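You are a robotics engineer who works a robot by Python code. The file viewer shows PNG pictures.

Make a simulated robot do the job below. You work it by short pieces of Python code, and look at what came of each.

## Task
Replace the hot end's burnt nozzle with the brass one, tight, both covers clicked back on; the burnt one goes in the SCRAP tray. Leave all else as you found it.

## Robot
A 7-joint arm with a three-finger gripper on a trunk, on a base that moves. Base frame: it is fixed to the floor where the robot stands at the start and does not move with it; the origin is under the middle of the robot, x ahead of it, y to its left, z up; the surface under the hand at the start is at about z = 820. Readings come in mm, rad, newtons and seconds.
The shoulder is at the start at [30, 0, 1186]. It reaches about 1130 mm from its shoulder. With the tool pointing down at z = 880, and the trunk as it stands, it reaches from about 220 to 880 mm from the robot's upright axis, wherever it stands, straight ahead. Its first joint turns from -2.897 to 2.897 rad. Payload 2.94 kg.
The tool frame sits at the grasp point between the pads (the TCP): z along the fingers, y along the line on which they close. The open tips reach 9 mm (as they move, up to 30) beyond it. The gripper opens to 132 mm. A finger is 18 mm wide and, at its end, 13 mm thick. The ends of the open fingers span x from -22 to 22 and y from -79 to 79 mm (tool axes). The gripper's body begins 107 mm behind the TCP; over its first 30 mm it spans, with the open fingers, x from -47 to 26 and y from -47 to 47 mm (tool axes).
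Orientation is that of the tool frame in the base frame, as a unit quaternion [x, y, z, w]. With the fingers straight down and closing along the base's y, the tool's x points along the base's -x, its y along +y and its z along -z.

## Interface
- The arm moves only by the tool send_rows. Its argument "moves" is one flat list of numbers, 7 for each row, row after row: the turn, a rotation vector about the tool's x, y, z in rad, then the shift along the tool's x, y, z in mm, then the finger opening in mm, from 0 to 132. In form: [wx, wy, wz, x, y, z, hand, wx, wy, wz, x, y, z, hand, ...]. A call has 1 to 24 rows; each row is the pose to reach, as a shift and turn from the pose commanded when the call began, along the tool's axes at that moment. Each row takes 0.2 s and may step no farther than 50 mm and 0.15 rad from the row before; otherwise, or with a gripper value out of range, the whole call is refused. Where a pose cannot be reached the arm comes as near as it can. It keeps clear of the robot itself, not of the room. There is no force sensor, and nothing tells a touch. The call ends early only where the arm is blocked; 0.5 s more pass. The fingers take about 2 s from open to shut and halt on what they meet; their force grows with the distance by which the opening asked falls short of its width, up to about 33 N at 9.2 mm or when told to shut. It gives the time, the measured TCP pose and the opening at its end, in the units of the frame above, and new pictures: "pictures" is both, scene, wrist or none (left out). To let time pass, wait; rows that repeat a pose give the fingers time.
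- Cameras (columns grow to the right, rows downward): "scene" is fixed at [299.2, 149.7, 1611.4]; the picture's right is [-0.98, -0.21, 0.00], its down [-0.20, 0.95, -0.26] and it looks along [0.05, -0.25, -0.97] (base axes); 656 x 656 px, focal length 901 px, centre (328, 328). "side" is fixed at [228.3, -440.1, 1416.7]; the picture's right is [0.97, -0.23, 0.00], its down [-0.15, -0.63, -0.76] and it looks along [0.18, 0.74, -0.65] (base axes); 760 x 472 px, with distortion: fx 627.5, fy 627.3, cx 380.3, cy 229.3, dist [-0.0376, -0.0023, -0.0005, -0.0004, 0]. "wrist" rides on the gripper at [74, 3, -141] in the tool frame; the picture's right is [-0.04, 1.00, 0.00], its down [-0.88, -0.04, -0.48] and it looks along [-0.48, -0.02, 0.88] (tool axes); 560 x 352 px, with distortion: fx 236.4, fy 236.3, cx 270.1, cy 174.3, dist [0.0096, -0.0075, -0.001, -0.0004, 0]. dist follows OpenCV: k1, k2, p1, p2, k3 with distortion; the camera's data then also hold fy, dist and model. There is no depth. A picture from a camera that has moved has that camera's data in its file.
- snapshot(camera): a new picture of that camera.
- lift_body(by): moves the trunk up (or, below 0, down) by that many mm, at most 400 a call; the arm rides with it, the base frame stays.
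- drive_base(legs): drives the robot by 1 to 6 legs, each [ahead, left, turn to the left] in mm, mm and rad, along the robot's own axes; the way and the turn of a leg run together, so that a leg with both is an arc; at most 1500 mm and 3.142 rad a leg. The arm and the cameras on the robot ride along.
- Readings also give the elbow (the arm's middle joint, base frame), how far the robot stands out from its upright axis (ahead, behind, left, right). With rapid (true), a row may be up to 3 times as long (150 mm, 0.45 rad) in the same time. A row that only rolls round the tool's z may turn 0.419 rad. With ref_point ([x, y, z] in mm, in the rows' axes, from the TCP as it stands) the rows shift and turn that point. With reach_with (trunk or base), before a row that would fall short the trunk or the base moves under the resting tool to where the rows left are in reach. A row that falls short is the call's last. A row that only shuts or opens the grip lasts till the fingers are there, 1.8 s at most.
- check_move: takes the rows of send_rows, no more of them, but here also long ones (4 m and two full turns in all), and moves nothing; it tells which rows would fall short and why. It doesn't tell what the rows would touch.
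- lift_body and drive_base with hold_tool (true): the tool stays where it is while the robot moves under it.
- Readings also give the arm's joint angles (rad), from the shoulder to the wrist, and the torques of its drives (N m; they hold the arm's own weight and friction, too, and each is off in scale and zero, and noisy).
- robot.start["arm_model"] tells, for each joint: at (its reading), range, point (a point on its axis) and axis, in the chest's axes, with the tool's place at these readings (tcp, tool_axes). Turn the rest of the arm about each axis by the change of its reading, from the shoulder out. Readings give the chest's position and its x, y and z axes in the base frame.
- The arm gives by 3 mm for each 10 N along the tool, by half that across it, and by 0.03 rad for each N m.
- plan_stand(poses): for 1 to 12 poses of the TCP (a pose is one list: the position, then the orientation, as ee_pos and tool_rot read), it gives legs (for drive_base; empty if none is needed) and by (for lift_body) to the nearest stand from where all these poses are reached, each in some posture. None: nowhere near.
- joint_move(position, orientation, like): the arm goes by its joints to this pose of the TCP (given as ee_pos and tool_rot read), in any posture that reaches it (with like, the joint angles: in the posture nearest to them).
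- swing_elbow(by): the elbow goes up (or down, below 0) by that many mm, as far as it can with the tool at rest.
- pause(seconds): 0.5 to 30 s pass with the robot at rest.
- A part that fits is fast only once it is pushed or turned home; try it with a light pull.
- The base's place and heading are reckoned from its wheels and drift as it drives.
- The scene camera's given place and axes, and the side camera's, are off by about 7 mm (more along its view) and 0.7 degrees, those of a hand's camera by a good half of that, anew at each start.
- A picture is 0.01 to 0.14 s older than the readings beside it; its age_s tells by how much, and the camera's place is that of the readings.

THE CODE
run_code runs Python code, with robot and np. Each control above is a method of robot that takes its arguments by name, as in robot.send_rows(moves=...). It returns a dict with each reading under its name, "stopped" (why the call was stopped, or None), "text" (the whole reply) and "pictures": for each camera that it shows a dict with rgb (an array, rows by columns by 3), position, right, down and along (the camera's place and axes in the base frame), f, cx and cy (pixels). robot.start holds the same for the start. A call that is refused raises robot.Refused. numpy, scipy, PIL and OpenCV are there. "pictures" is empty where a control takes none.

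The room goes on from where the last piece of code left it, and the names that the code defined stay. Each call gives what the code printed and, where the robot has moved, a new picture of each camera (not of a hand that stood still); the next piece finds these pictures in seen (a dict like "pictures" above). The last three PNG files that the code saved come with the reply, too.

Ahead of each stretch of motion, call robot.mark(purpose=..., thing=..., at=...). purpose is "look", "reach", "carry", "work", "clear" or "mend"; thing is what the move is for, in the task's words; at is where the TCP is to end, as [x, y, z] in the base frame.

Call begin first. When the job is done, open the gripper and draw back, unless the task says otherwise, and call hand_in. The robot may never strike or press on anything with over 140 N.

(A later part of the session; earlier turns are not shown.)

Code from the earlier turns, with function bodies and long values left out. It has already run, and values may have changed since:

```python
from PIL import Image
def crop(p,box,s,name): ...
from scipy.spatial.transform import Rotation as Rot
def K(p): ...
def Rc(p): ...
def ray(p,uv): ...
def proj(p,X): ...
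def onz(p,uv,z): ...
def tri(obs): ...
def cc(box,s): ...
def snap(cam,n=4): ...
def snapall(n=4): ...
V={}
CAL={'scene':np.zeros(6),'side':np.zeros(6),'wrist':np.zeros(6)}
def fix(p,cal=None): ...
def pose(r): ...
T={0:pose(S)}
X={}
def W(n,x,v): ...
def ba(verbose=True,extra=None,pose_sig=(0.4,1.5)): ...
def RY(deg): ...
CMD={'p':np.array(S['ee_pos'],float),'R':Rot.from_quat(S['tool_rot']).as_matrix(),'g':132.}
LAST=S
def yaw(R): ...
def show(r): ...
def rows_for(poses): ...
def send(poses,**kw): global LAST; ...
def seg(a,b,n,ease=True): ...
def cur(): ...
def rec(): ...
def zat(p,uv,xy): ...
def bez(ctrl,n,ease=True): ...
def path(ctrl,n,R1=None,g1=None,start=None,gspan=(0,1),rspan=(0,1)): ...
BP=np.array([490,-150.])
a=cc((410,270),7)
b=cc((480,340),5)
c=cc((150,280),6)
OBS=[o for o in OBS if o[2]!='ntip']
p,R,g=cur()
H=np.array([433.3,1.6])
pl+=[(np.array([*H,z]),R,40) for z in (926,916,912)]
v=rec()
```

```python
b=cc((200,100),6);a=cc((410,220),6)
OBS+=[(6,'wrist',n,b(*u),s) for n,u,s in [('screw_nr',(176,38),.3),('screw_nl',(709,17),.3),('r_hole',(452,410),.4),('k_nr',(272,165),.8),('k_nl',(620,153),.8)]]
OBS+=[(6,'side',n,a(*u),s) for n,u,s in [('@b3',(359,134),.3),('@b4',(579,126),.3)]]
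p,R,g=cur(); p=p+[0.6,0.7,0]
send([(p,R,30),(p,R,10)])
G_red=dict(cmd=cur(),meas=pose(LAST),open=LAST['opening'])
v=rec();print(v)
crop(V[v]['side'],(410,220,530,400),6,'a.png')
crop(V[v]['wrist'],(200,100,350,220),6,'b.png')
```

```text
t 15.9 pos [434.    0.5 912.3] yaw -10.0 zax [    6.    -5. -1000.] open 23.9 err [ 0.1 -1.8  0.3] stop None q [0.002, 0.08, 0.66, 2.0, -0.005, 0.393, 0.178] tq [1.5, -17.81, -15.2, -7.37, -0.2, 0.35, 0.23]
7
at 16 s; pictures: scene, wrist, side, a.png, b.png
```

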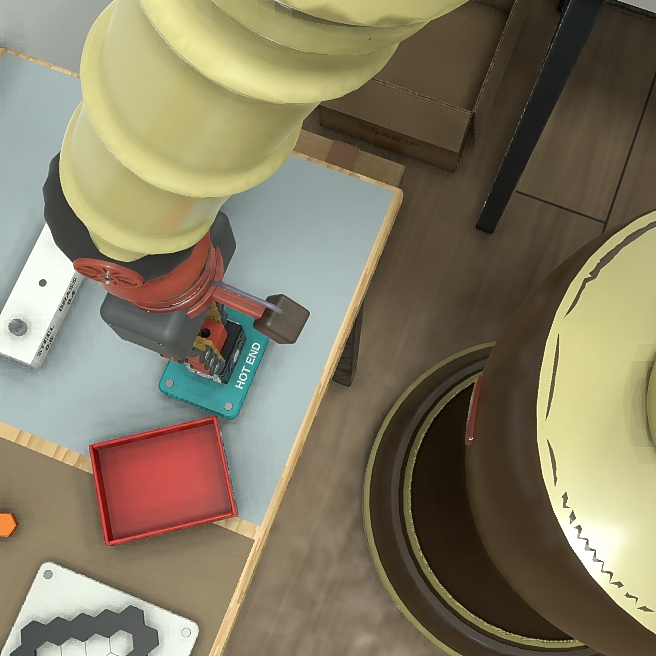

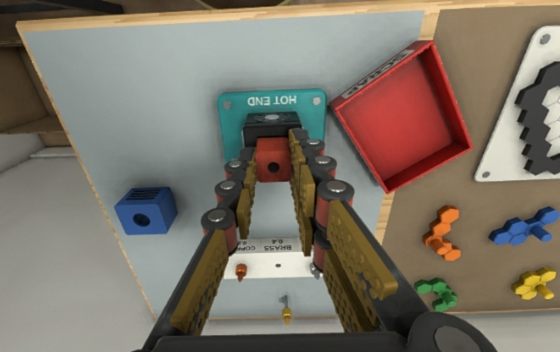

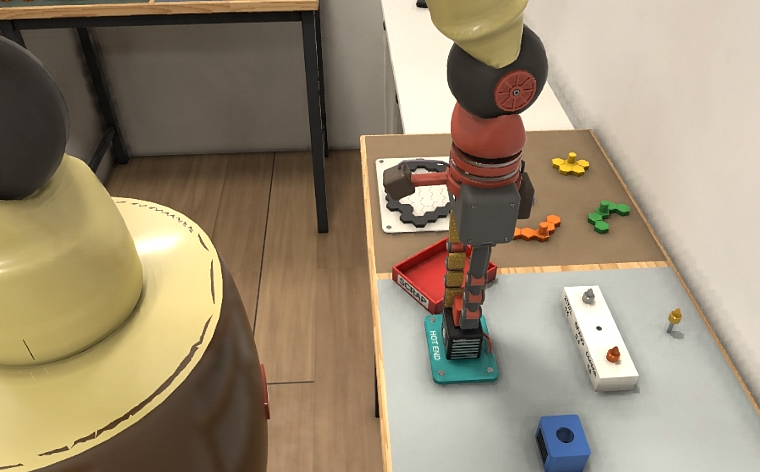

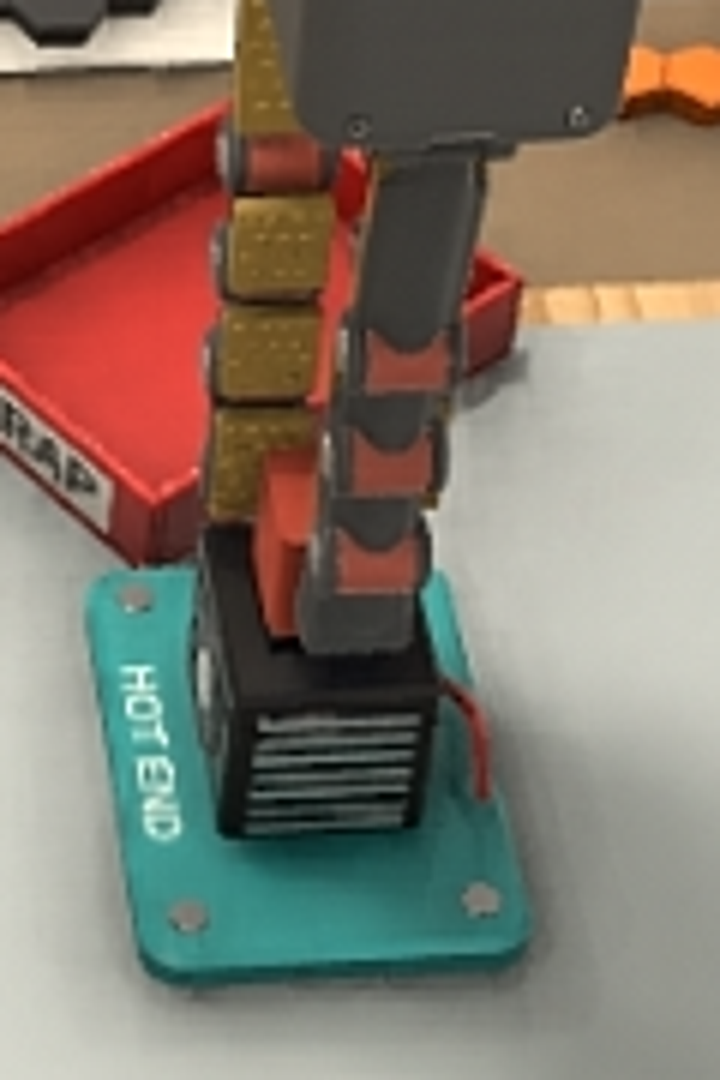

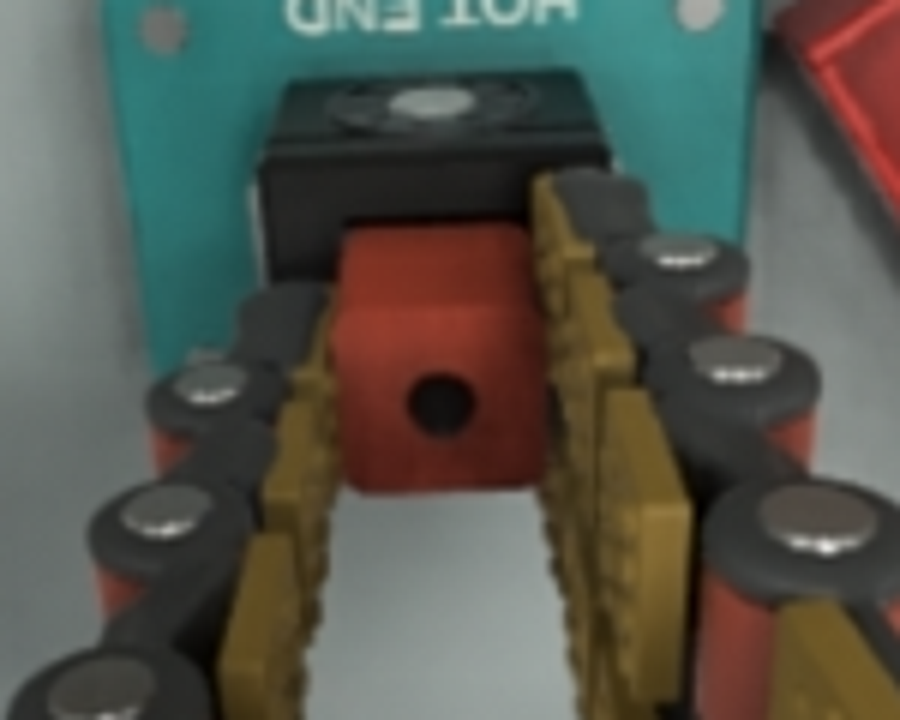

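```python
robot.mark(purpose='work',thing='red inner cover',at=[434,0.5,958])
p,R,g=cur()
send([(p+[0,0,dz],R,g) for dz in (3,7,12,20,29,38,46)])
v=rec();print(v)
crop(V[v]['wrist'],(200,100,350,220),6,'b.png')
if 22<LAST['opening']<26 and not LAST['stopped']:
    RP=np.array([420,-118.])
    robot.mark(purpose='carry',thing='red inner cover',at=[*RP,855])
    pl=path([[428,-70,965],[*RP,955],[*RP,866]],7)
    pl+=[(np.array([*RP,z]),CMD['R'],CMD['g']) for z in (858.5,854.5)]
    send(pl)
    v=rec();print(v)
    crop(V[v]['side'],(430,280,500,350),12,'a.png')
    crop(V[v]['scene'],(170,305,250,385),10,'c.png')
```

```text
t 17.8 pos [433.8  -1.4 958.2] yaw -10.1 zax [    6.    -3. -1000.] open 23.9 err [-0.1 -3.7  0.2] stop None q [0.002, 0.005, 0.604, 2.028, -0.003, 0.497, 0.176] tq [-0.59, -16.79, -16.47, -10.22, -0.22, 0.31, 0.25]
8
t 20.3 pos [ 419.8 -121.6  855.6] yaw -10.1 zax [    6.    -3. -1000.] open 23.9 err [-0.2 -3.6  1.1] stop None q [0.304, 0.188, 0.728, 1.936, 0.003, 0.283, -0.131] tq [0.76, -19.92, -16.42, -6.78, -0.05, 0.15, 0.19]
9
at 20 s; pictures: scene, wrist, side, b.png, a.png, c.png
```

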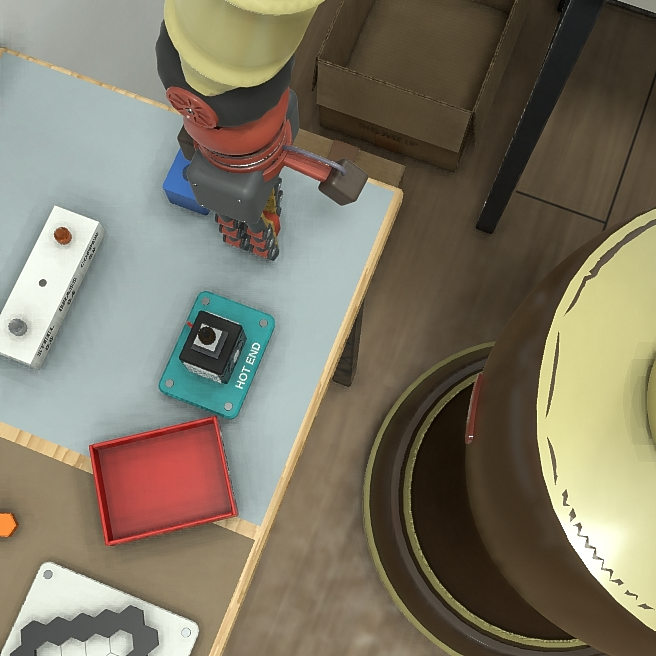

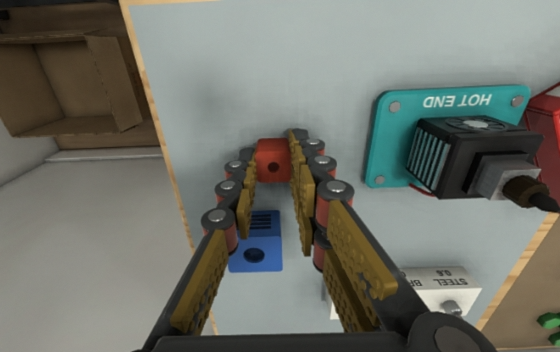

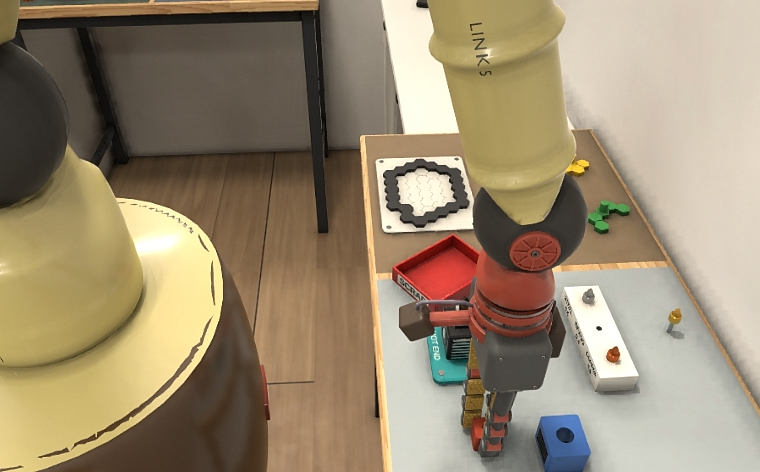

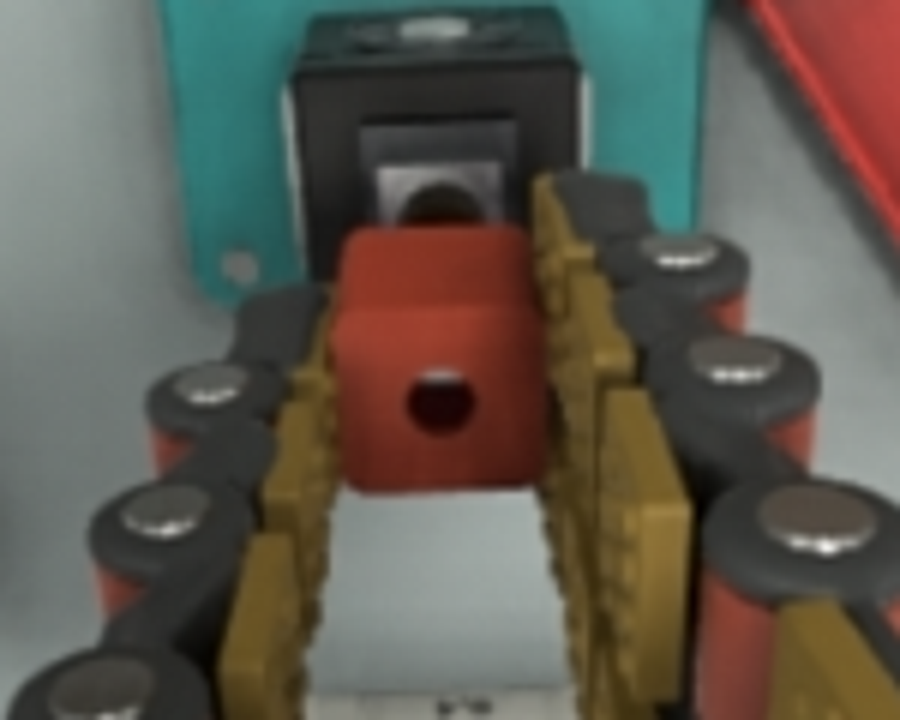

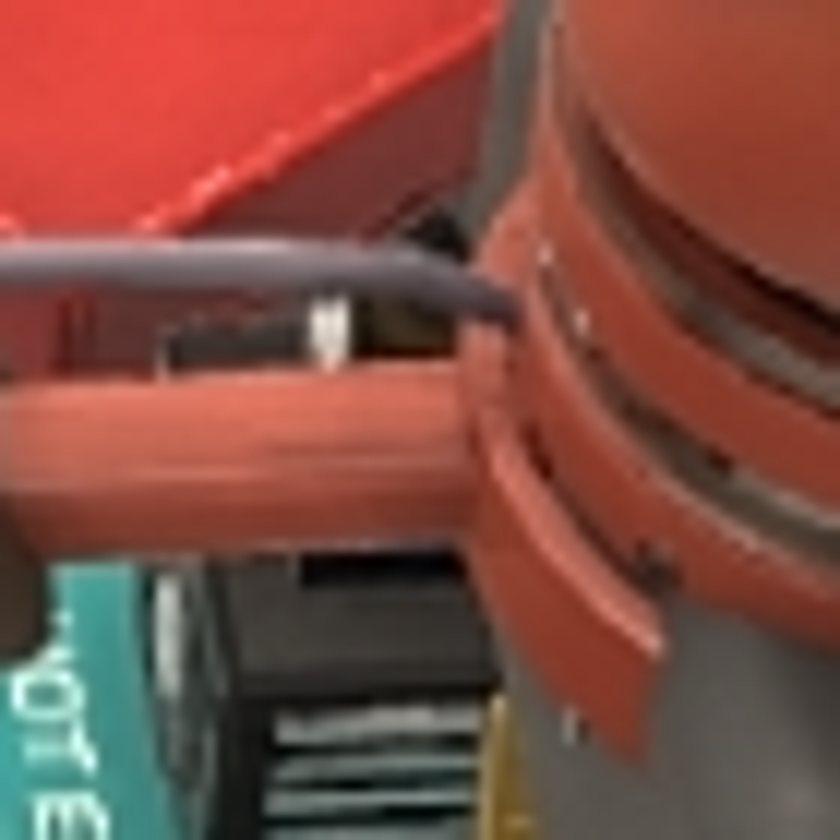

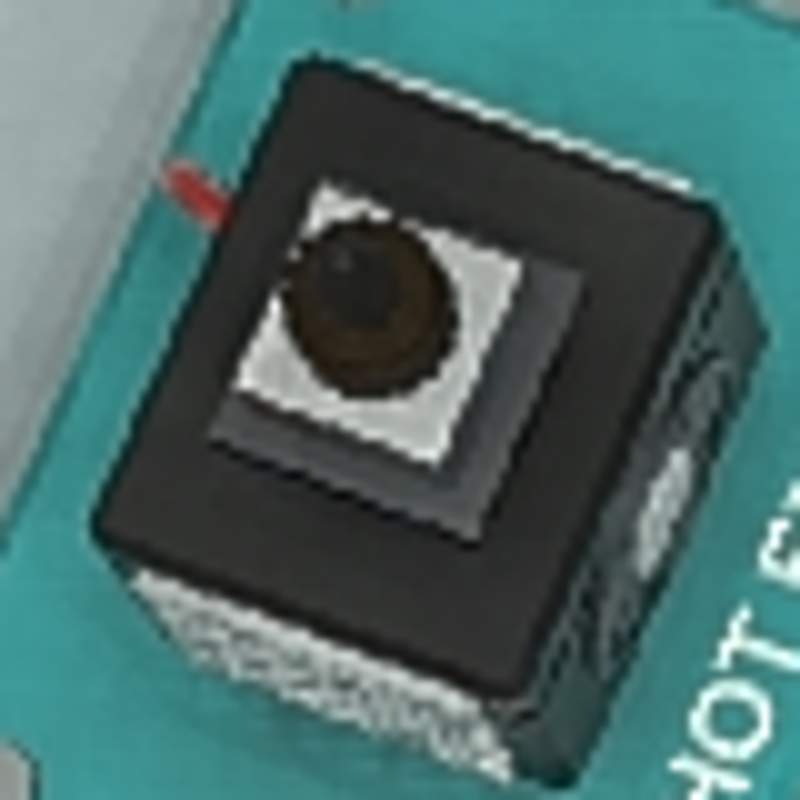

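```python
crop(V[9]['wrist'],(440,130,560,230),9,'a.png')
crop(V[9]['wrist'],(360,70,560,230),5,'b.png')
crop(V[9]['side'],(450,330,570,472),6,'c.png')
```

```text
at 20 s; pictures: a.png, b.png, c.png
```

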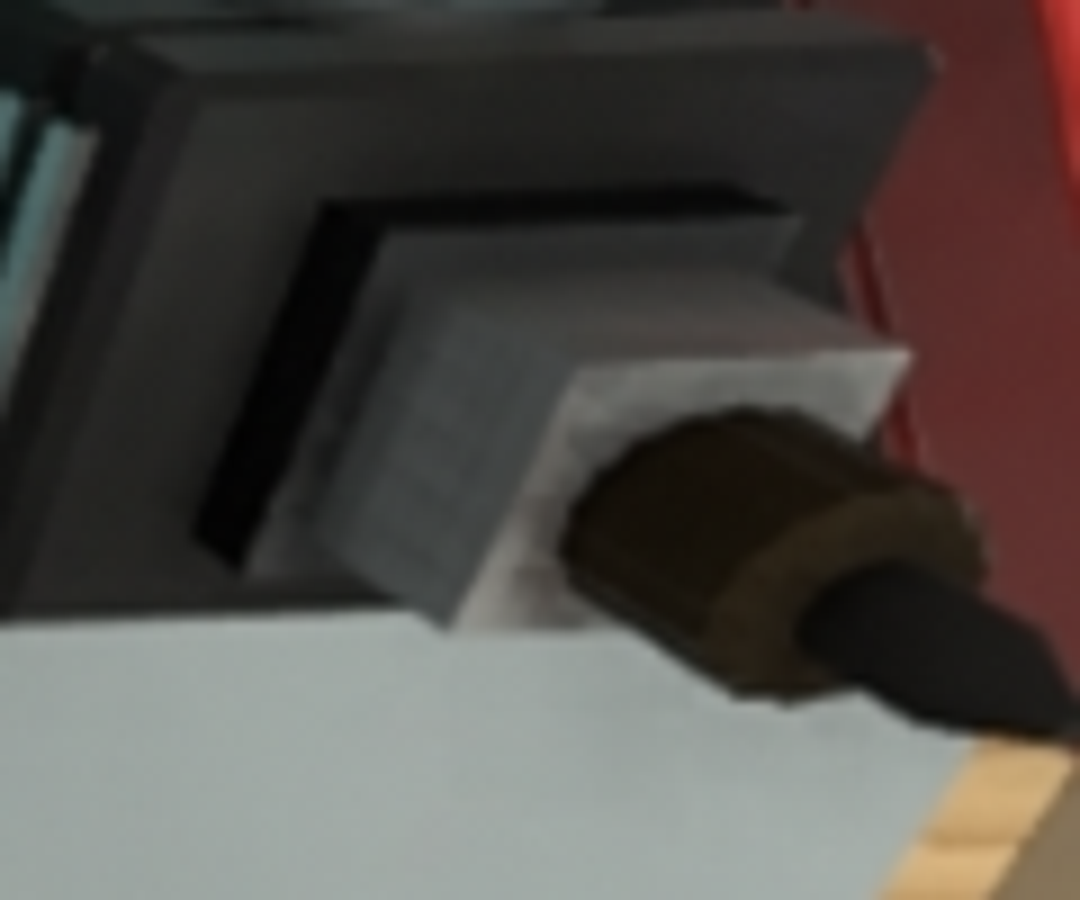

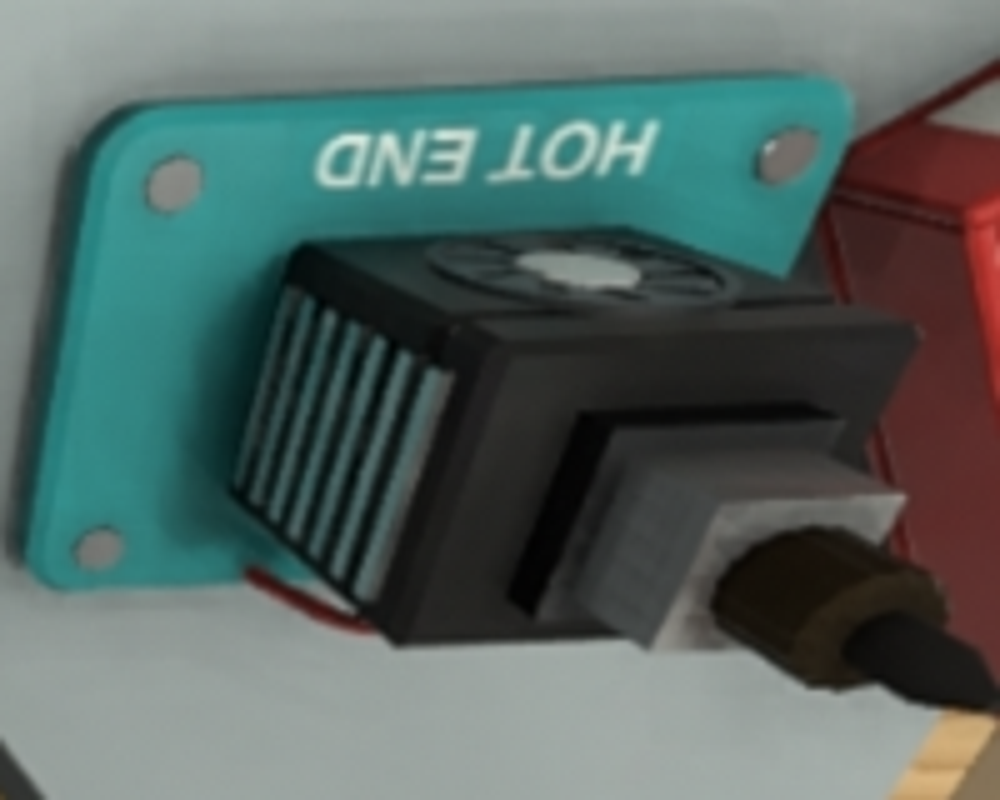

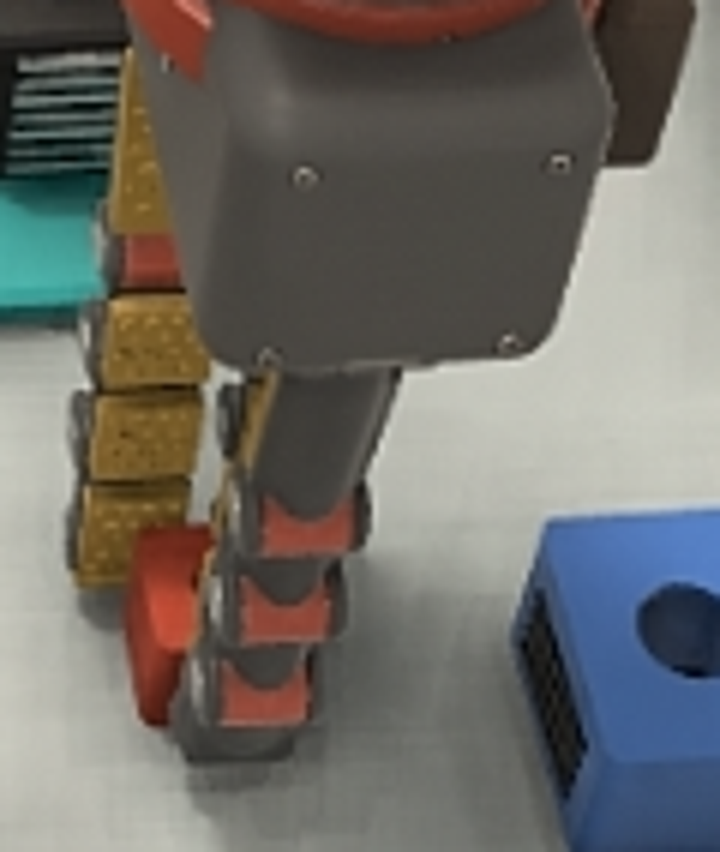

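```python
a=cc((440,130),9);b=cc((360,70),5);c=cc((170,305),10);d=cc((450,330),6)
OBS+=[(9,'wrist',n,a(*u),s) for n,u,s in [('h_nr',(578,368),.4),('h_nl',(914,349),.4),('h_fr',(450,633),.4),('l_nr',(388,232),.5),('l_nl',(803,213),.5),('l_fr',(240,578),.5)]]
OBS+=[(9,'wrist',n,b(*u),s) for n,u,s in [('screw_nr',(174,183),.3),('screw_nl',(786,156),.3),('screw_fr',(99,548),.3)]]
OBS+=[(9,'scene',n,c(*u),s) for n,u,s in [('h_nr',(523,261),.4),('h_nl',(440,466),.4),('h_fr',(319,180),.4),('h_fl',(231,386),.4),('l_nr',(586,270),.5),('l_nl',(477,545),.5)]]
OBS+=[(9,'side',n,d(*u),s) for n,u,s in [('@b1',(304,175),.3),('@b2',(561,162),.3),('@b3',(267,357),.4),('@b4',(510,342),.3)]]
OBS=[o for o in OBS if o[2] not in('h_fl','l_fr')]
e=cc((200,100),6)
OBS+=[(8,'wrist',n,e(*u),s) for n,u,s in [('h_nr',(377,165),.5),('h_nl',(500,161),.5),('l_nr',(360,126),.5),('l_nl',(516,120),.5),('screw_fr',(240,267),.4)]]
OBS+=[(7,'wrist',n,e(*u),s) for n,u,s in [('screw_nr',(164,31),.3),('screw_nl',(700,8),.4),('r_hole',(440,403),.4)]]
ba(False)
for n in X:
    if n[0]!='@': print(n,X[n])
print(CAL)
ctr=(X['h_nl']+X['h_fr'])/2;print('block centre',ctr, np.linalg.norm(X['h_nl']-X['h_nr']),np.linalg.norm(X['h_fr']-X['h_nr']))
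from PIL import ImageDraw
def overlay(p,box,s,name,curves,ptsl=()):
    im=Image.fromarray(p['rgb']).crop(box); im=im.resize((int(im.width*s),int(im.height*s)),Image.BICUBIC)
    dr=ImageDraw.Draw(im); q=fix(p)
    for C in curves:
        uv=(proj(q,C)+0.5-np.array(box[:2]))*s; dr.line([tuple(x) for x in uv],fill=(0,255,0),width=1)
    for x in ptsl:
        u=(proj(q,x)[0]+0.5-np.array(box[:2]))*s; dr.ellipse([u[0]-3,u[1]-3,u[0]+3,u[1]+3],outline=(255,0,255))
    im.save(name)
def circ(c,r,z):
    t=np.linspace(0,2*np.pi,50); return np.c_[c[0]+r*np.cos(t),c[1]+r*np.sin(t),np.full(50,z)]
zb=ctr[2]
overlay(V[9]['wrist'],(440,130,560,230),9,'a.png',[circ(ctr,6.5,zb),circ(ctr,6.5,zb+10),circ(ctr,3.5,zb+10)],[[*ctr[:2],910.5]])
overlay(V[9]['scene'],(170,305,250,385),10,'b.png',[circ(ctr,6.5,zb),circ(ctr,6.5,zb+10),circ(ctr,3.5,zb+10)],[[*ctr[:2],910.5]])
```

```text
brass_foot [692.44 -35.86 819.82]
brass_head [692.27 -35.89 846.01]
brass_tip [691.22 -35.19 862.11]
copper [587.31 -72.27 850.57]
hole [433.46  -0.66 905.06]
rackhole [594.94 -28.36 844.73]
screw_fl [467.98  33.64 829.18]
screw_fr [454.28 -44.76 830.38]
screw_nl [412.93  43.1  830.21]
screw_nr [399.42 -35.3  830.04]
steel [602.49  15.59 850.74]
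top_fl [456.75  18.74 905.42]
top_fr [449.15 -25.95 904.79]
top_nl [417.91  25.3  906.48]
top_nr [410.64 -19.46 905.34]
k_fr [448.86 -26.02 869.87]
k_nl [417.44  24.25 871.28]
k_nr [410.67 -19.66 870.2 ]
r_fl [447.53   9.19 901.96]
r_fr [443.79 -14.92 901.82]
r_hole [433.58  -0.93 901.8 ]
r_nl [423.29  13.27 902.23]
r_nr [420.06 -11.22 902.43]
h_fr [441.08 -11.22 887.11]
h_nl [426.54   9.76 886.89]
h_nr [423.65  -8.25 887.07]
l_nl [424.12  13.33 875.69]
l_nr [420.01 -10.67 876.21]
{'scene': array([-1.43,  4.88, 11.2 ,  7.26,  0.79, -7.53]), 'side': array([5.72, 3.31, 4.46, 0.03, 5.13, 3.42]), 'wrist': array([-2.2 , -1.68,  6.37, -2.37, -2.38,  3.08])}
block centre [433.81  -0.73 887.  ] 18.240544887501187 17.68054273584427
at 20 s; pictures: a.png, b.png
```

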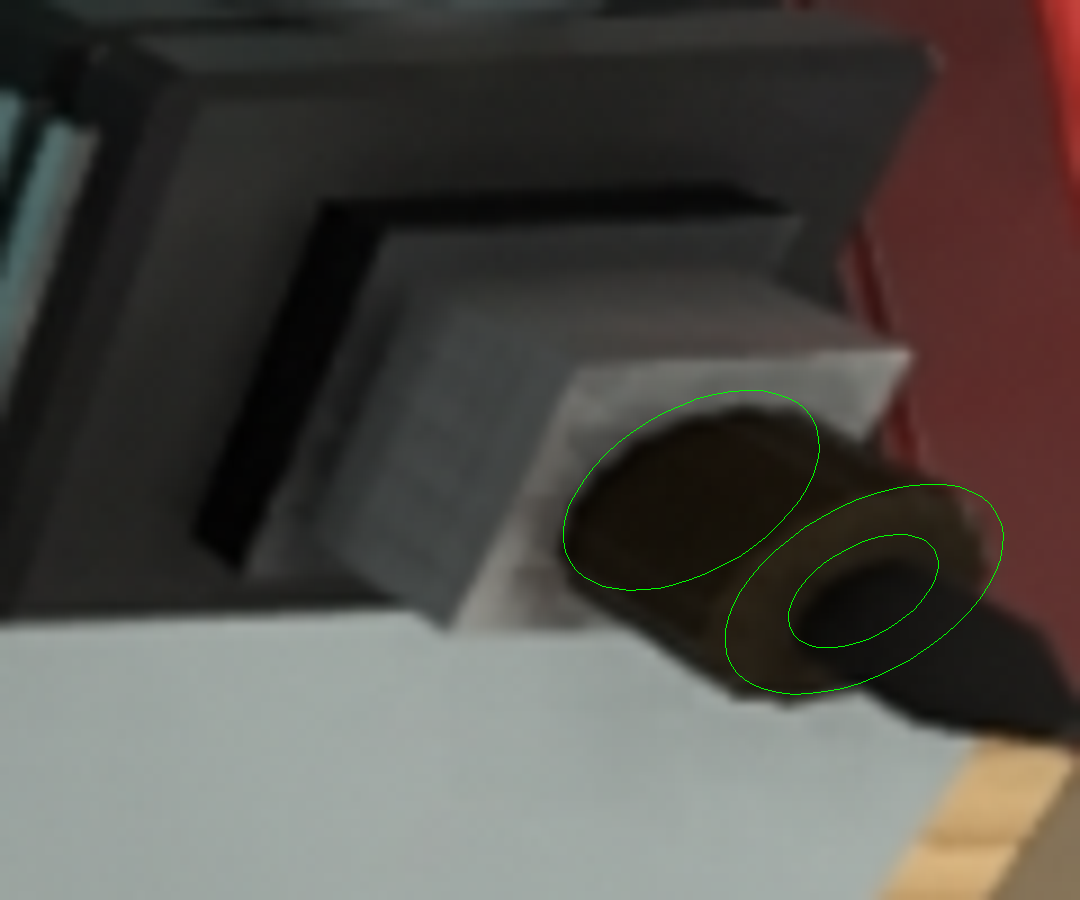

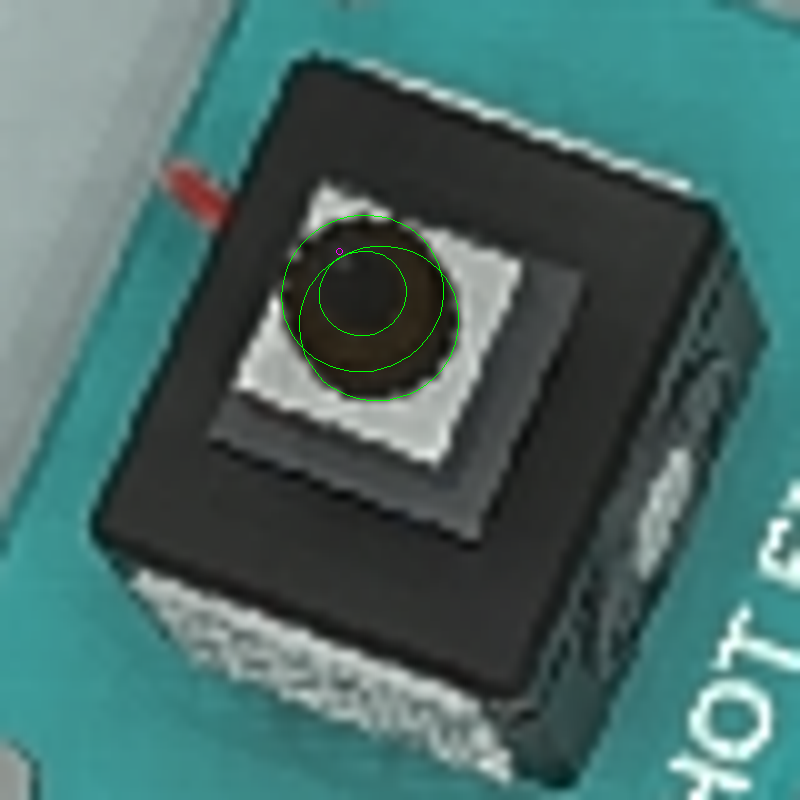

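```python
import io,contextlib
CAL_b={k:v.copy() for k,v in CAL.items()}; X_b={k:v.copy() for k,v in X.items()}
f=io.StringIO()
with contextlib.redirect_stdout(f): ba(True,pose_sig=(1.0,3))
t=f.getvalue(); print(t[:t.index('@70f1o')]); print(t[t.index('h_fr'):])
def toolpt(v,uv,x):
    o,d=ray(fix(V[v]['wrist']),uv); t0,Rr=T[v]; o=Rr.T@(o-t0); d=Rr.T@d; return o+d*(x-o[0])/d[0]
print(toolpt(0,cc((0,100),2.5)(1296,282),22.5),toolpt(1,cc((100,40),3)(887,437),22.5),toolpt(3,cc((180,80),5)(915,522),22.5),toolpt(7,cc((200,100),6)(818,520),22.5))
for v in range(10):
    w=V[v]['wrist']; t0,Rr=T[v]; print(v,Rr.T@(w['position']-t0),Rr.T@w['along']*1000, (Rr.T@w['right'])*1000)
```

```text
{'scene': array([ -1.51,   5.28,  10.59,   7.15,   0.63, -10.42]), 'side': array([3.41, 2.27, 3.87, 1.22, 1.9 , 2.69]), 'wrist': array([-2.18, -1.77,  6.37, -2.06, -2.11,  1.21])} cost 59.29538929330477 168

h_fr [441.11 -11.17 887.19] [0.63 0.57 0.95]
h_nl [426.57   9.85 887.  ] [0.58 0.57 0.94]
h_nr [423.66  -8.17 887.13] [0.58 0.55 0.93]
hole [433.47  -0.57 904.96] [0.59 0.52 1.02]
k_fr [448.88 -26.04 869.79] [0.79 0.72 1.45]
k_nl [417.52  24.45 871.09] [0.72 0.68 1.48]
k_nr [410.69 -19.45 869.96] [0.7  0.67 1.41]
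l_nl [424.15  13.42 875.8 ] [0.61 0.6  0.99]
l_nr [420.02 -10.59 876.25] [0.6  0.58 0.98]
r_fl [447.61   9.23 901.95] [0.75 0.71 1.38]
r_fr [443.79 -14.89 901.82] [0.77 0.71 1.37]
r_hole [433.58  -0.84 901.68] [0.62 0.54 1.08]
r_nl [423.35  13.38 902.19] [0.74 0.72 1.39]
r_nr [420.05 -11.13 902.41] [0.73 0.71 1.37]
rackhole [595.06 -28.75 844.94] [0.97 0.7  1.16]
screw_fl [468.11  33.63 829.36] [0.7  0.65 1.21]
screw_fr [454.27 -44.79 830.35] [0.63 0.55 1.04]
screw_nl [413.    43.28 830.28] [0.61 0.62 1.1 ]
screw_nr [399.41 -35.1  829.75] [0.58 0.56 1.06]
steel [602.83  15.16 850.78] [1.06 0.79 1.41]
top_fl [456.85  18.76 905.42] [0.86 0.8  1.76]
top_fr [449.12 -25.95 904.81] [0.84 0.78 1.71]
top_nl [417.99  25.44 906.46] [0.79 0.8  1.73]
top_nr [410.58 -19.35 905.33] [0.8  0.78 1.68]
pose d [[-0.4   0.17  0.88 -5.04 -0.16 -2.83]
 [ 0.79 -0.33  0.65 -1.66 -3.89 -0.42]
 [ 1.01  0.51 -0.56  0.89  1.64  0.02]
 [-0.71 -0.01 -0.13  0.81  0.25  0.31]
 [-0.52 -0.74  0.26  0.71  0.02  2.46]
 [ 0.19  1.17 -1.45  3.21  3.1   2.63]
 [-0.21 -1.12  0.25 -0.2   0.81 -0.29]
 [ 0.24 -0.27  0.09 -0.03  0.17  0.3 ]
 [-0.6   0.41  0.35  1.51 -2.63 -0.13]]
big (0, 'side', 'top_nr') [ 1.69 -0.03]

[ 22.5   81.26 -71.89] [ 22.5   46.9  -52.43] [ 22.5   34.   -53.52] [ 22.5   24.91 -53.21]
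0 [  75.38    3.7  -141.05] [-477.36  -21.9   878.45] [-41.7  999.2    2.32]
1 [  74.15    1.23 -139.61] [-474.66  -19.2   880.01] [-41.29 999.15  -0.48]
2 [  73.35    0.75 -140.71] [-474.84  -20.79  879.82] [-41.38 999.17   1.12]
3 [  73.09    1.61 -140.51] [-475.66  -20.85  879.42] [-43.23 999.08   0.23]
4 [  74.29    1.32 -140.43] [-475.83  -19.76  879.35] [-40.99 999.1    0.33]
5 [  73.78    3.22 -139.31] [-474.92  -21.28  879.72] [-43.34 998.99   0.83]
6 [  73.4    -0.29 -140.73] [-478.15  -19.57  878.16] [-42.58 999.15  -0.89]
7 [  73.44    2.98 -140.08] [-474.49  -20.48  880.  ] [-42.3  999.17   0.51]
8 [  73.54    3.51 -141.06] [-474.46  -21.12  879.97] [-43.09 999.04   0.8 ]
9 [  73.91    2.12 -140.06] [-474.75  -18.23  879.87] [-40.54 999.19  -1.21]
at 20 s; pictures: none, as the robot has not moved
```

```python
# re-base the tracked command on the mean of the readings so far
tilt=Rot.from_rotvec([-0.003,-0.004,0]).as_matrix()
CMD['R']=tilt@CMD['R']; print(CMD['R'][:,2]*1000)
CMD['p']=CMD['p']+[0.3,-2.4,0.5]
R_put=dict(cmd=cur(),meas=pose(LAST))
AX=np.array([433.8,-0.7])
p,R,g=cur()
clear=[(p,R,38),(p+[0,0,9],R,38),(p+[0,0,28],R,38)]
st=clear[-1]
Pp,s=bez([st[0],[420,-120,975],[430,-40,985],[*AX,985],[*AX,935]],20)
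pl=[]
for i,q in enumerate(Pp):
    f=(i+1)/20
    pl.append((q,RY(-9.9+(-165+9.9)*f),38+(26-38)*f))
pl+=[(np.array([*AX,z]),RY(-165),26) for z in (926,920,917.3)]
robot.mark(purpose='clear',thing='red inner cover',at=list(st[0]))
send(clear)
print(robot.check_move(moves=rows_for(pl))['text'])
print(np.array([np.r_[q[0],yaw(q[1])] for q in pl]))
```

```text
[   4.     -3.   -999.99]
t 22.0 pos [ 420.1 -118.9  882.3] yaw -10.1 zax [    6.    -3. -1000.] open 37.9 err [-0.2  1.5 -0.7] stop None q [0.298, 0.136, 0.698, 1.963, 0.0, 0.335, -0.124] tq [0.33, -19.11, -16.2, -7.26, -0.2, 0.24, 0.29]
every row is in reach
[[ 420.29 -120.29  887.87  -17.66]
 [ 420.32 -119.87  894.35  -25.41]
 [ 420.42 -118.88  902.22  -33.16]
 [ 420.61 -117.02  911.22  -40.92]
 [ 420.96 -113.96  921.02  -48.68]
 [ 421.48 -109.39  931.19  -56.43]
 [ 422.22 -103.07  941.23  -64.19]
 [ 423.17  -94.97  950.6   -71.94]
 [ 424.31  -85.24  958.81  -79.7 ]
 [ 425.6   -74.21  965.51  -87.45]
 [ 426.98  -62.31  970.46  -95.21]
 [ 428.4   -49.98  973.5  -102.96]
 [ 429.8   -37.67  974.44 -110.72]
 [ 431.1   -25.97  972.97 -118.47]
 [ 432.23  -15.73  968.74 -126.22]
 [ 433.04   -8.13  961.95 -133.98]
 [ 433.5    -3.69  953.96 -141.73]
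 [ 433.71   -1.61  946.31 -149.49]
 [ 433.79   -0.85  939.87 -157.25]
 [ 433.8    -0.7   935.   -165.  ]
 [ 433.8    -0.7   926.   -165.  ]
 [ 433.8    -0.7   920.   -165.  ]
 [ 433.8    -0.7   917.3  -165.  ]]
at 22 s; pictures: scene, wrist, side
```

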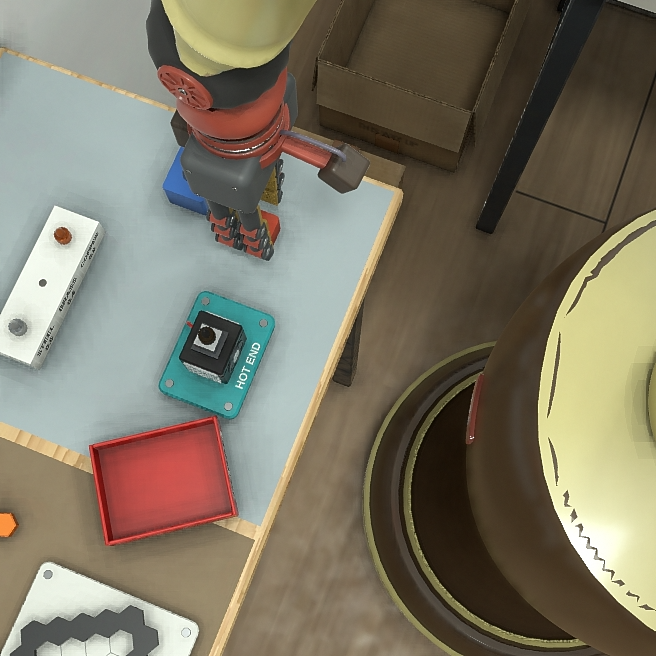

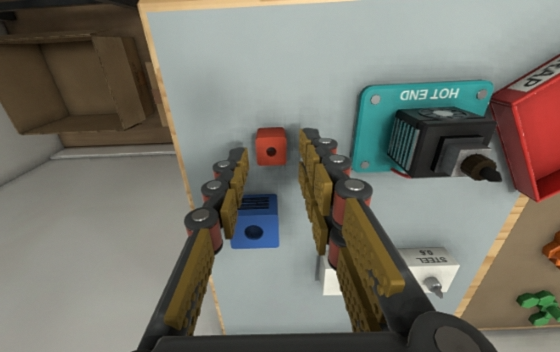

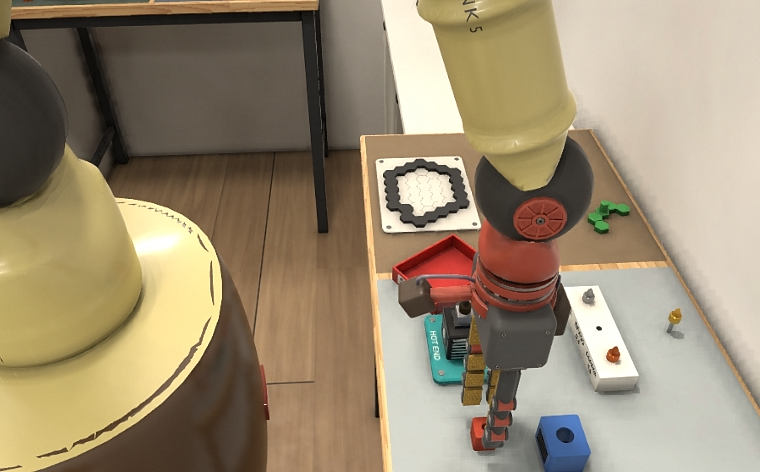

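```python
v=rec();print(v)
robot.mark(purpose='reach',thing='burnt nozzle',at=[*AX,917.3])
send(pl[:21])
v=rec();print(v)
crop(V[v]['side'],(410,220,530,400),6,'a.png')
overlay(V[v]['wrist'],(200,80,350,220),6,'b.png',[circ(AX,6.5,887),circ(AX,6.5,897),T[v][0]+np.outer([0,35],T[v][1][:,2])])
crop(V[v]['scene'],(120,260,300,440),5,'c.png')
```

```text
10
t 27.4 pos [433.6   0.4 926.6] yaw -165.1 zax [   -5.     5. -1000.] open 25.7 err [-0.2  1.1  0.6] stop None q [0.005, 0.056, 0.648, 2.002, 0.012, 0.435, 2.862] tq [1.03, -18.03, -15.62, -8.91, -0.13, 0.07, 0.25]
11
at 27 s; pictures: scene, wrist, side, a.png, b.png, c.png
```

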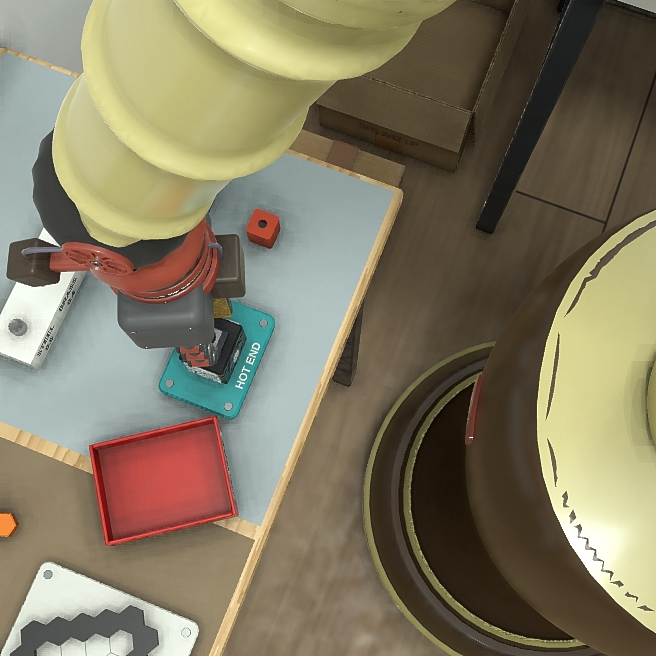

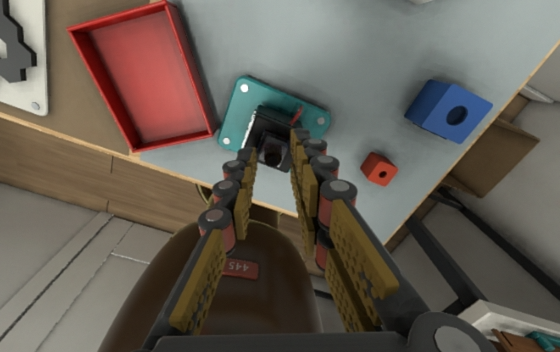

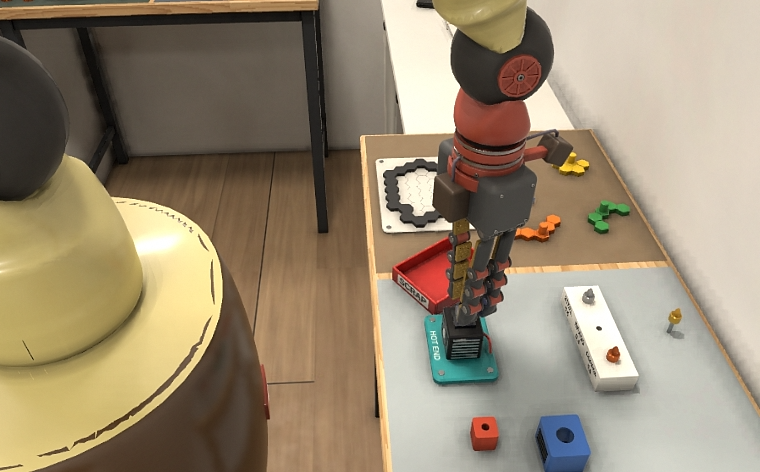

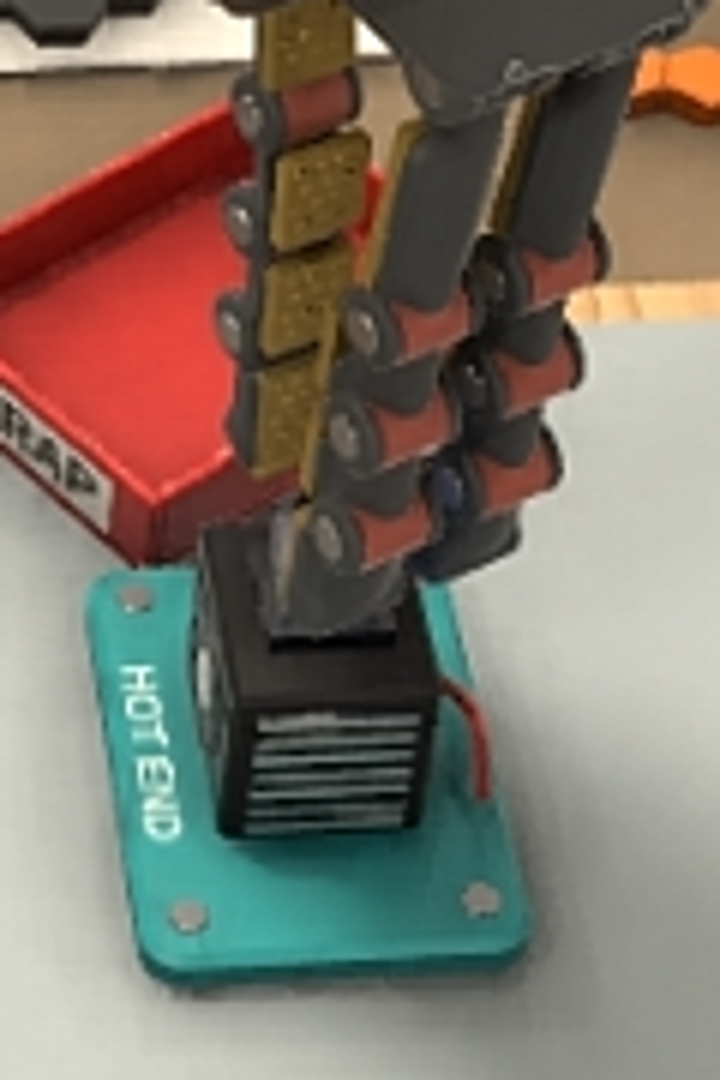

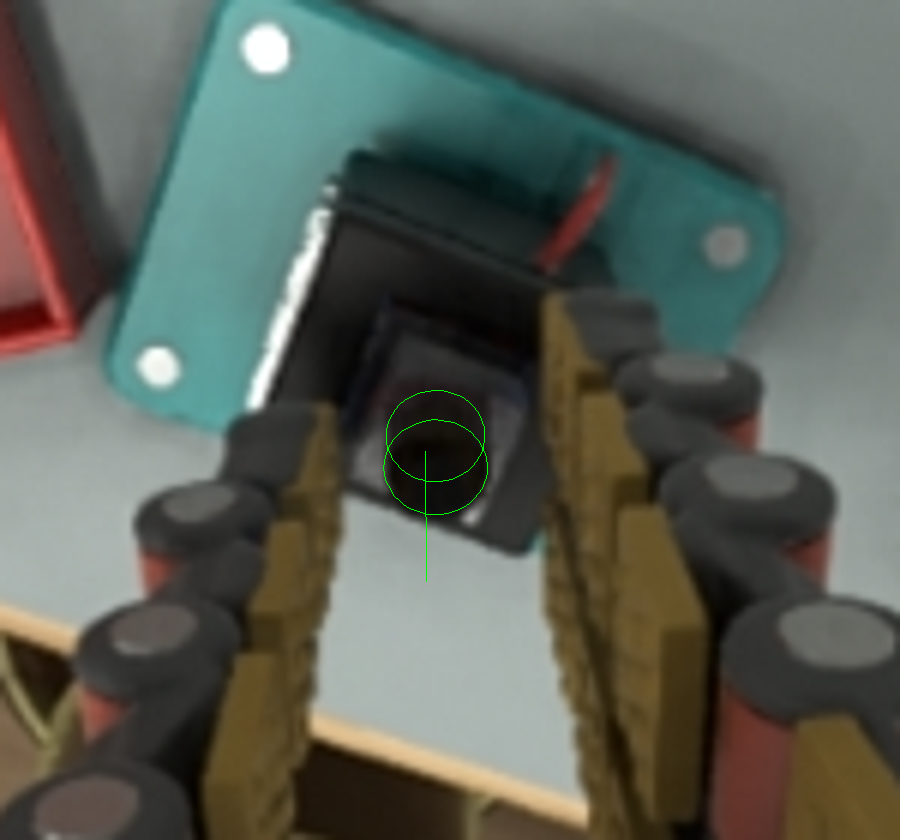

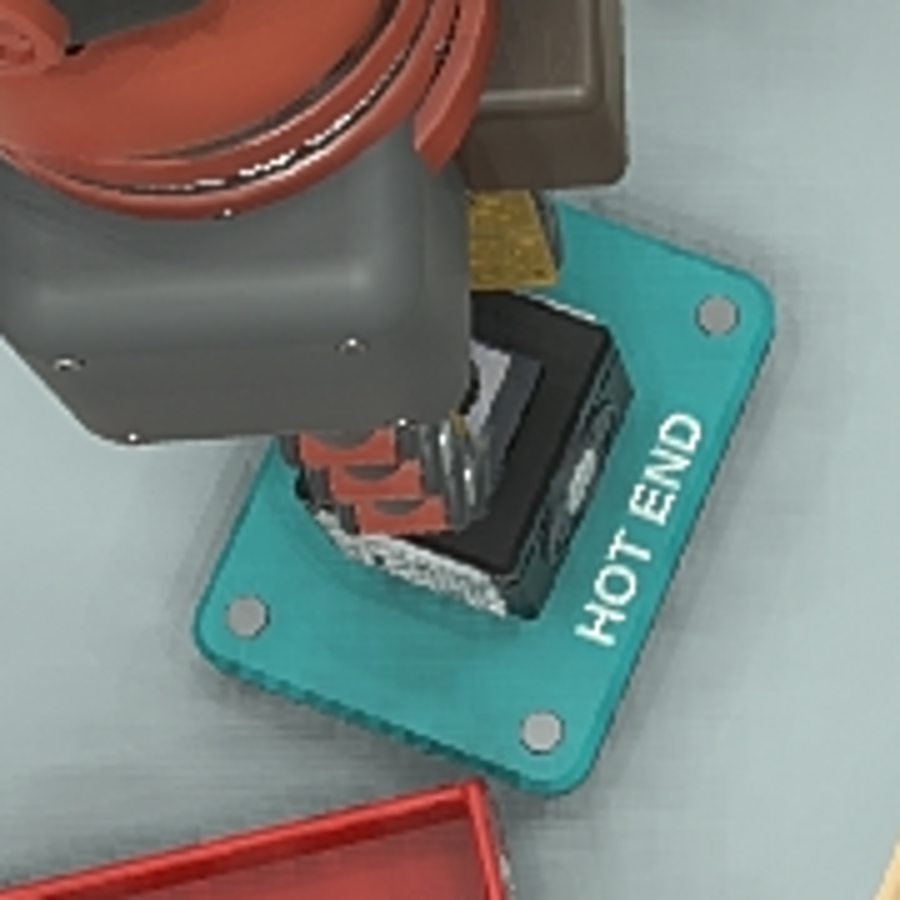

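```python
RAW={v:(T[v][0].copy(),T[v][1].copy(),np.array(V[v]['wrist']['position']),Rc(V[v]['wrist'])) for v in V}
MP=np.mean([Rr.T@(cp-t0) for t0,Rr,cp,cR in RAW.values()],0)
MR=Rot.from_matrix([cR@Rr for t0,Rr,cp,cR in RAW.values()]).mean().as_matrix()
print(MP,MR)
def fuse(v):
    if v not in RAW: RAW[v]=(T[v][0].copy(),T[v][1].copy(),np.array(V[v]['wrist']['position']),Rc(V[v]['wrist']))
    t0,Rr,cp,cR=RAW[v]
    Rm=Rot.from_matrix([Rr,cR.T@MR]).mean().as_matrix()
    t=(t0+cp-Rm@MP)/2
    T[v]=(t,Rm); w=V[v]['wrist']; w['position']=t+Rm@MP; w['right'],w['down'],w['along']=MR@Rm.T
for v in V: fuse(v)
def rec():
    v=max(V)+1; V[v]=snapall(2); T[v]=pose(LAST); fuse(v); CM[v]=cur(); print('view',v,'fused',T[v][0],'cmd',CMD['p']); return v
CM={}
b=cc((200,80),6);c=cc((120,260),5)
OBS+=[(11,'wrist',n,b(*u),s) for n,u,s in [('screw_fl',(266,48),.3),('screw_fr',(726,246),.3),('screw_nl',(158,367),.3)]]
OBS+=[(11,'scene',n,c(*u),s) for n,u,s in [('@b1',(65,365),.4),('@b2',(351,345),.4),('@b3',(133,437),.4),('@b4',(402,424),.4)]]
crop(V[11]['wrist'],(340,60,500,200),6,'a.png')
crop(V[10]['wrist'],(340,70,520,200),6,'b.png')
crop(V[10]['wrist'],(220,110,310,260),6,'c.png')
f=io.StringIO()
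with contextlib.redirect_stdout(f): ba(True,pose_sig=(.6,2))
t=f.getvalue(); print(t[:t.index('@70f1o')]); print(t[t.index('brass_foot'):])
for v in T: print(v,T[v][0],T[v][1][:,2]*1000)
```

```text
[  73.9     2.28 -140.36] [[-0.04  1.    0.  ]
 [-0.88 -0.04 -0.48]
 [-0.48 -0.02  0.88]]
{'scene': array([  2.08,   3.77,   9.57,  10.27,   4.2 , -10.96]), 'side': array([ 2.26,  6.9 ,  3.01, -4.9 ,  1.92,  5.41]), 'wrist': array([-1.98, -2.92,  4.86,  1.37, -2.05,  2.16])} cost 46.58456592845785 175

brass_foot [692.59 -35.48 820.17] [1.33 0.96 1.55]
brass_head [692.26 -35.64 846.57] [1.38 0.91 1.61]
brass_tip [691.13 -35.   862.69] [1.33 0.9  1.49]
copper [586.85 -72.07 850.72] [0.75 0.58 1.17]
h_fr [440.1  -10.5  887.64] [0.44 0.4  0.8 ]
h_nl [425.51  10.51 887.37] [0.38 0.39 0.77]
h_nr [422.61  -7.52 887.56] [0.38 0.37 0.77]
hole [432.79   0.05 904.58] [0.41 0.33 0.91]
k_fr [448.17 -25.54 869.3 ] [0.64 0.6  1.35]
k_nl [416.71  25.2  870.64] [0.58 0.51 1.37]
k_nr [409.89 -19.   869.32] [0.55 0.51 1.31]
l_nl [423.14  14.1  876.08] [0.41 0.43 0.82]
l_nr [419.02  -9.93 876.6 ] [0.41 0.4  0.83]
r_fl [446.79   9.66 901.58] [0.61 0.58 1.3 ]
r_fr [442.99 -14.52 901.34] [0.63 0.58 1.29]
r_hole [432.83  -0.23 901.38] [0.43 0.34 0.94]
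r_nl [422.49  13.81 901.73] [0.6  0.59 1.31]
r_nr [419.2  -10.77 901.83] [0.59 0.58 1.28]
rackhole [594.45 -27.97 845.57] [0.67 0.53 0.99]
screw_fl [467.42  34.61 829.39] [0.4  0.38 0.97]
screw_fr [453.63 -44.16 830.32] [0.35 0.32 0.82]
screw_nl [412.14  44.17 829.96] [0.36 0.36 0.84]
screw_nr [398.49 -34.63 829.78] [0.35 0.33 0.85]
steel [602.25  16.02 851.17] [0.81 0.64 1.29]
top_fl [456.03  19.19 905.13] [0.73 0.69 1.7 ]
top_fr [448.33 -25.62 904.3 ] [0.71 0.67 1.64]
top_nl [417.1   25.83 905.99] [0.67 0.69 1.66]
top_nr [409.74 -19.05 904.66] [0.68 0.67 1.61]
pose d [[-0.71 -0.15  0.11  0.9  -0.14 -1.25]
 [ 0.56 -0.19  0.6  -1.5  -0.15 -0.07]
 [ 0.72  0.04 -0.04  0.03  0.26  0.02]
 [-0.45 -0.11 -0.08  0.53  0.13  0.05]
 [-0.08 -0.43 -0.11 -1.07  0.54  1.57]
 [ 0.13  0.4  -0.45  0.91  0.08  0.99]
 [-0.22 -0.5   0.07 -0.02  0.42 -0.16]
 [ 0.23  0.42  0.01  0.58 -0.01  0.14]
 [-0.45  0.49  0.23 -0.86 -0.31  0.56]
 [ 0.32  0.07 -0.07 -1.21  0.89 -0.75]]
big (0, 'side', 'top_nr') [1.64 0.01]

0 [ 498.15  -21.45 1061.6 ] [   -0.73    -1.07 -1000.  ]
1 [431.18   0.45 956.72] [   3.62   -1.91 -999.99]
2 [433.53  -2.31 907.97] [   3.58   -2.76 -999.99]
3 [435.06   0.38 908.89] [   4.15   -2.42 -999.99]
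4 [432.76  -1.02 958.15] [   4.01   -4.44 -999.98]
5 [ 489.73 -151.99  857.28] [   3.69   -2.59 -999.99]
6 [432.95  -1.6  912.66] [  -2.56   -3.44 -999.99]
7 [434.26   0.8  912.15] [   5.27   -4.55 -999.98]
8 [434.06  -0.86 958.54] [   5.42   -2.7  -999.98]
9 [ 419.79 -121.59  855.44] [   5.73   -1.75 -999.98]
10 [ 419.82 -118.76  882.57] [   4.89   -2.17 -999.99]
11 [434.12  -0.73 926.25] [  -3.35    5.37 -999.98]
at 27 s; pictures: a.png, b.png, c.png
```

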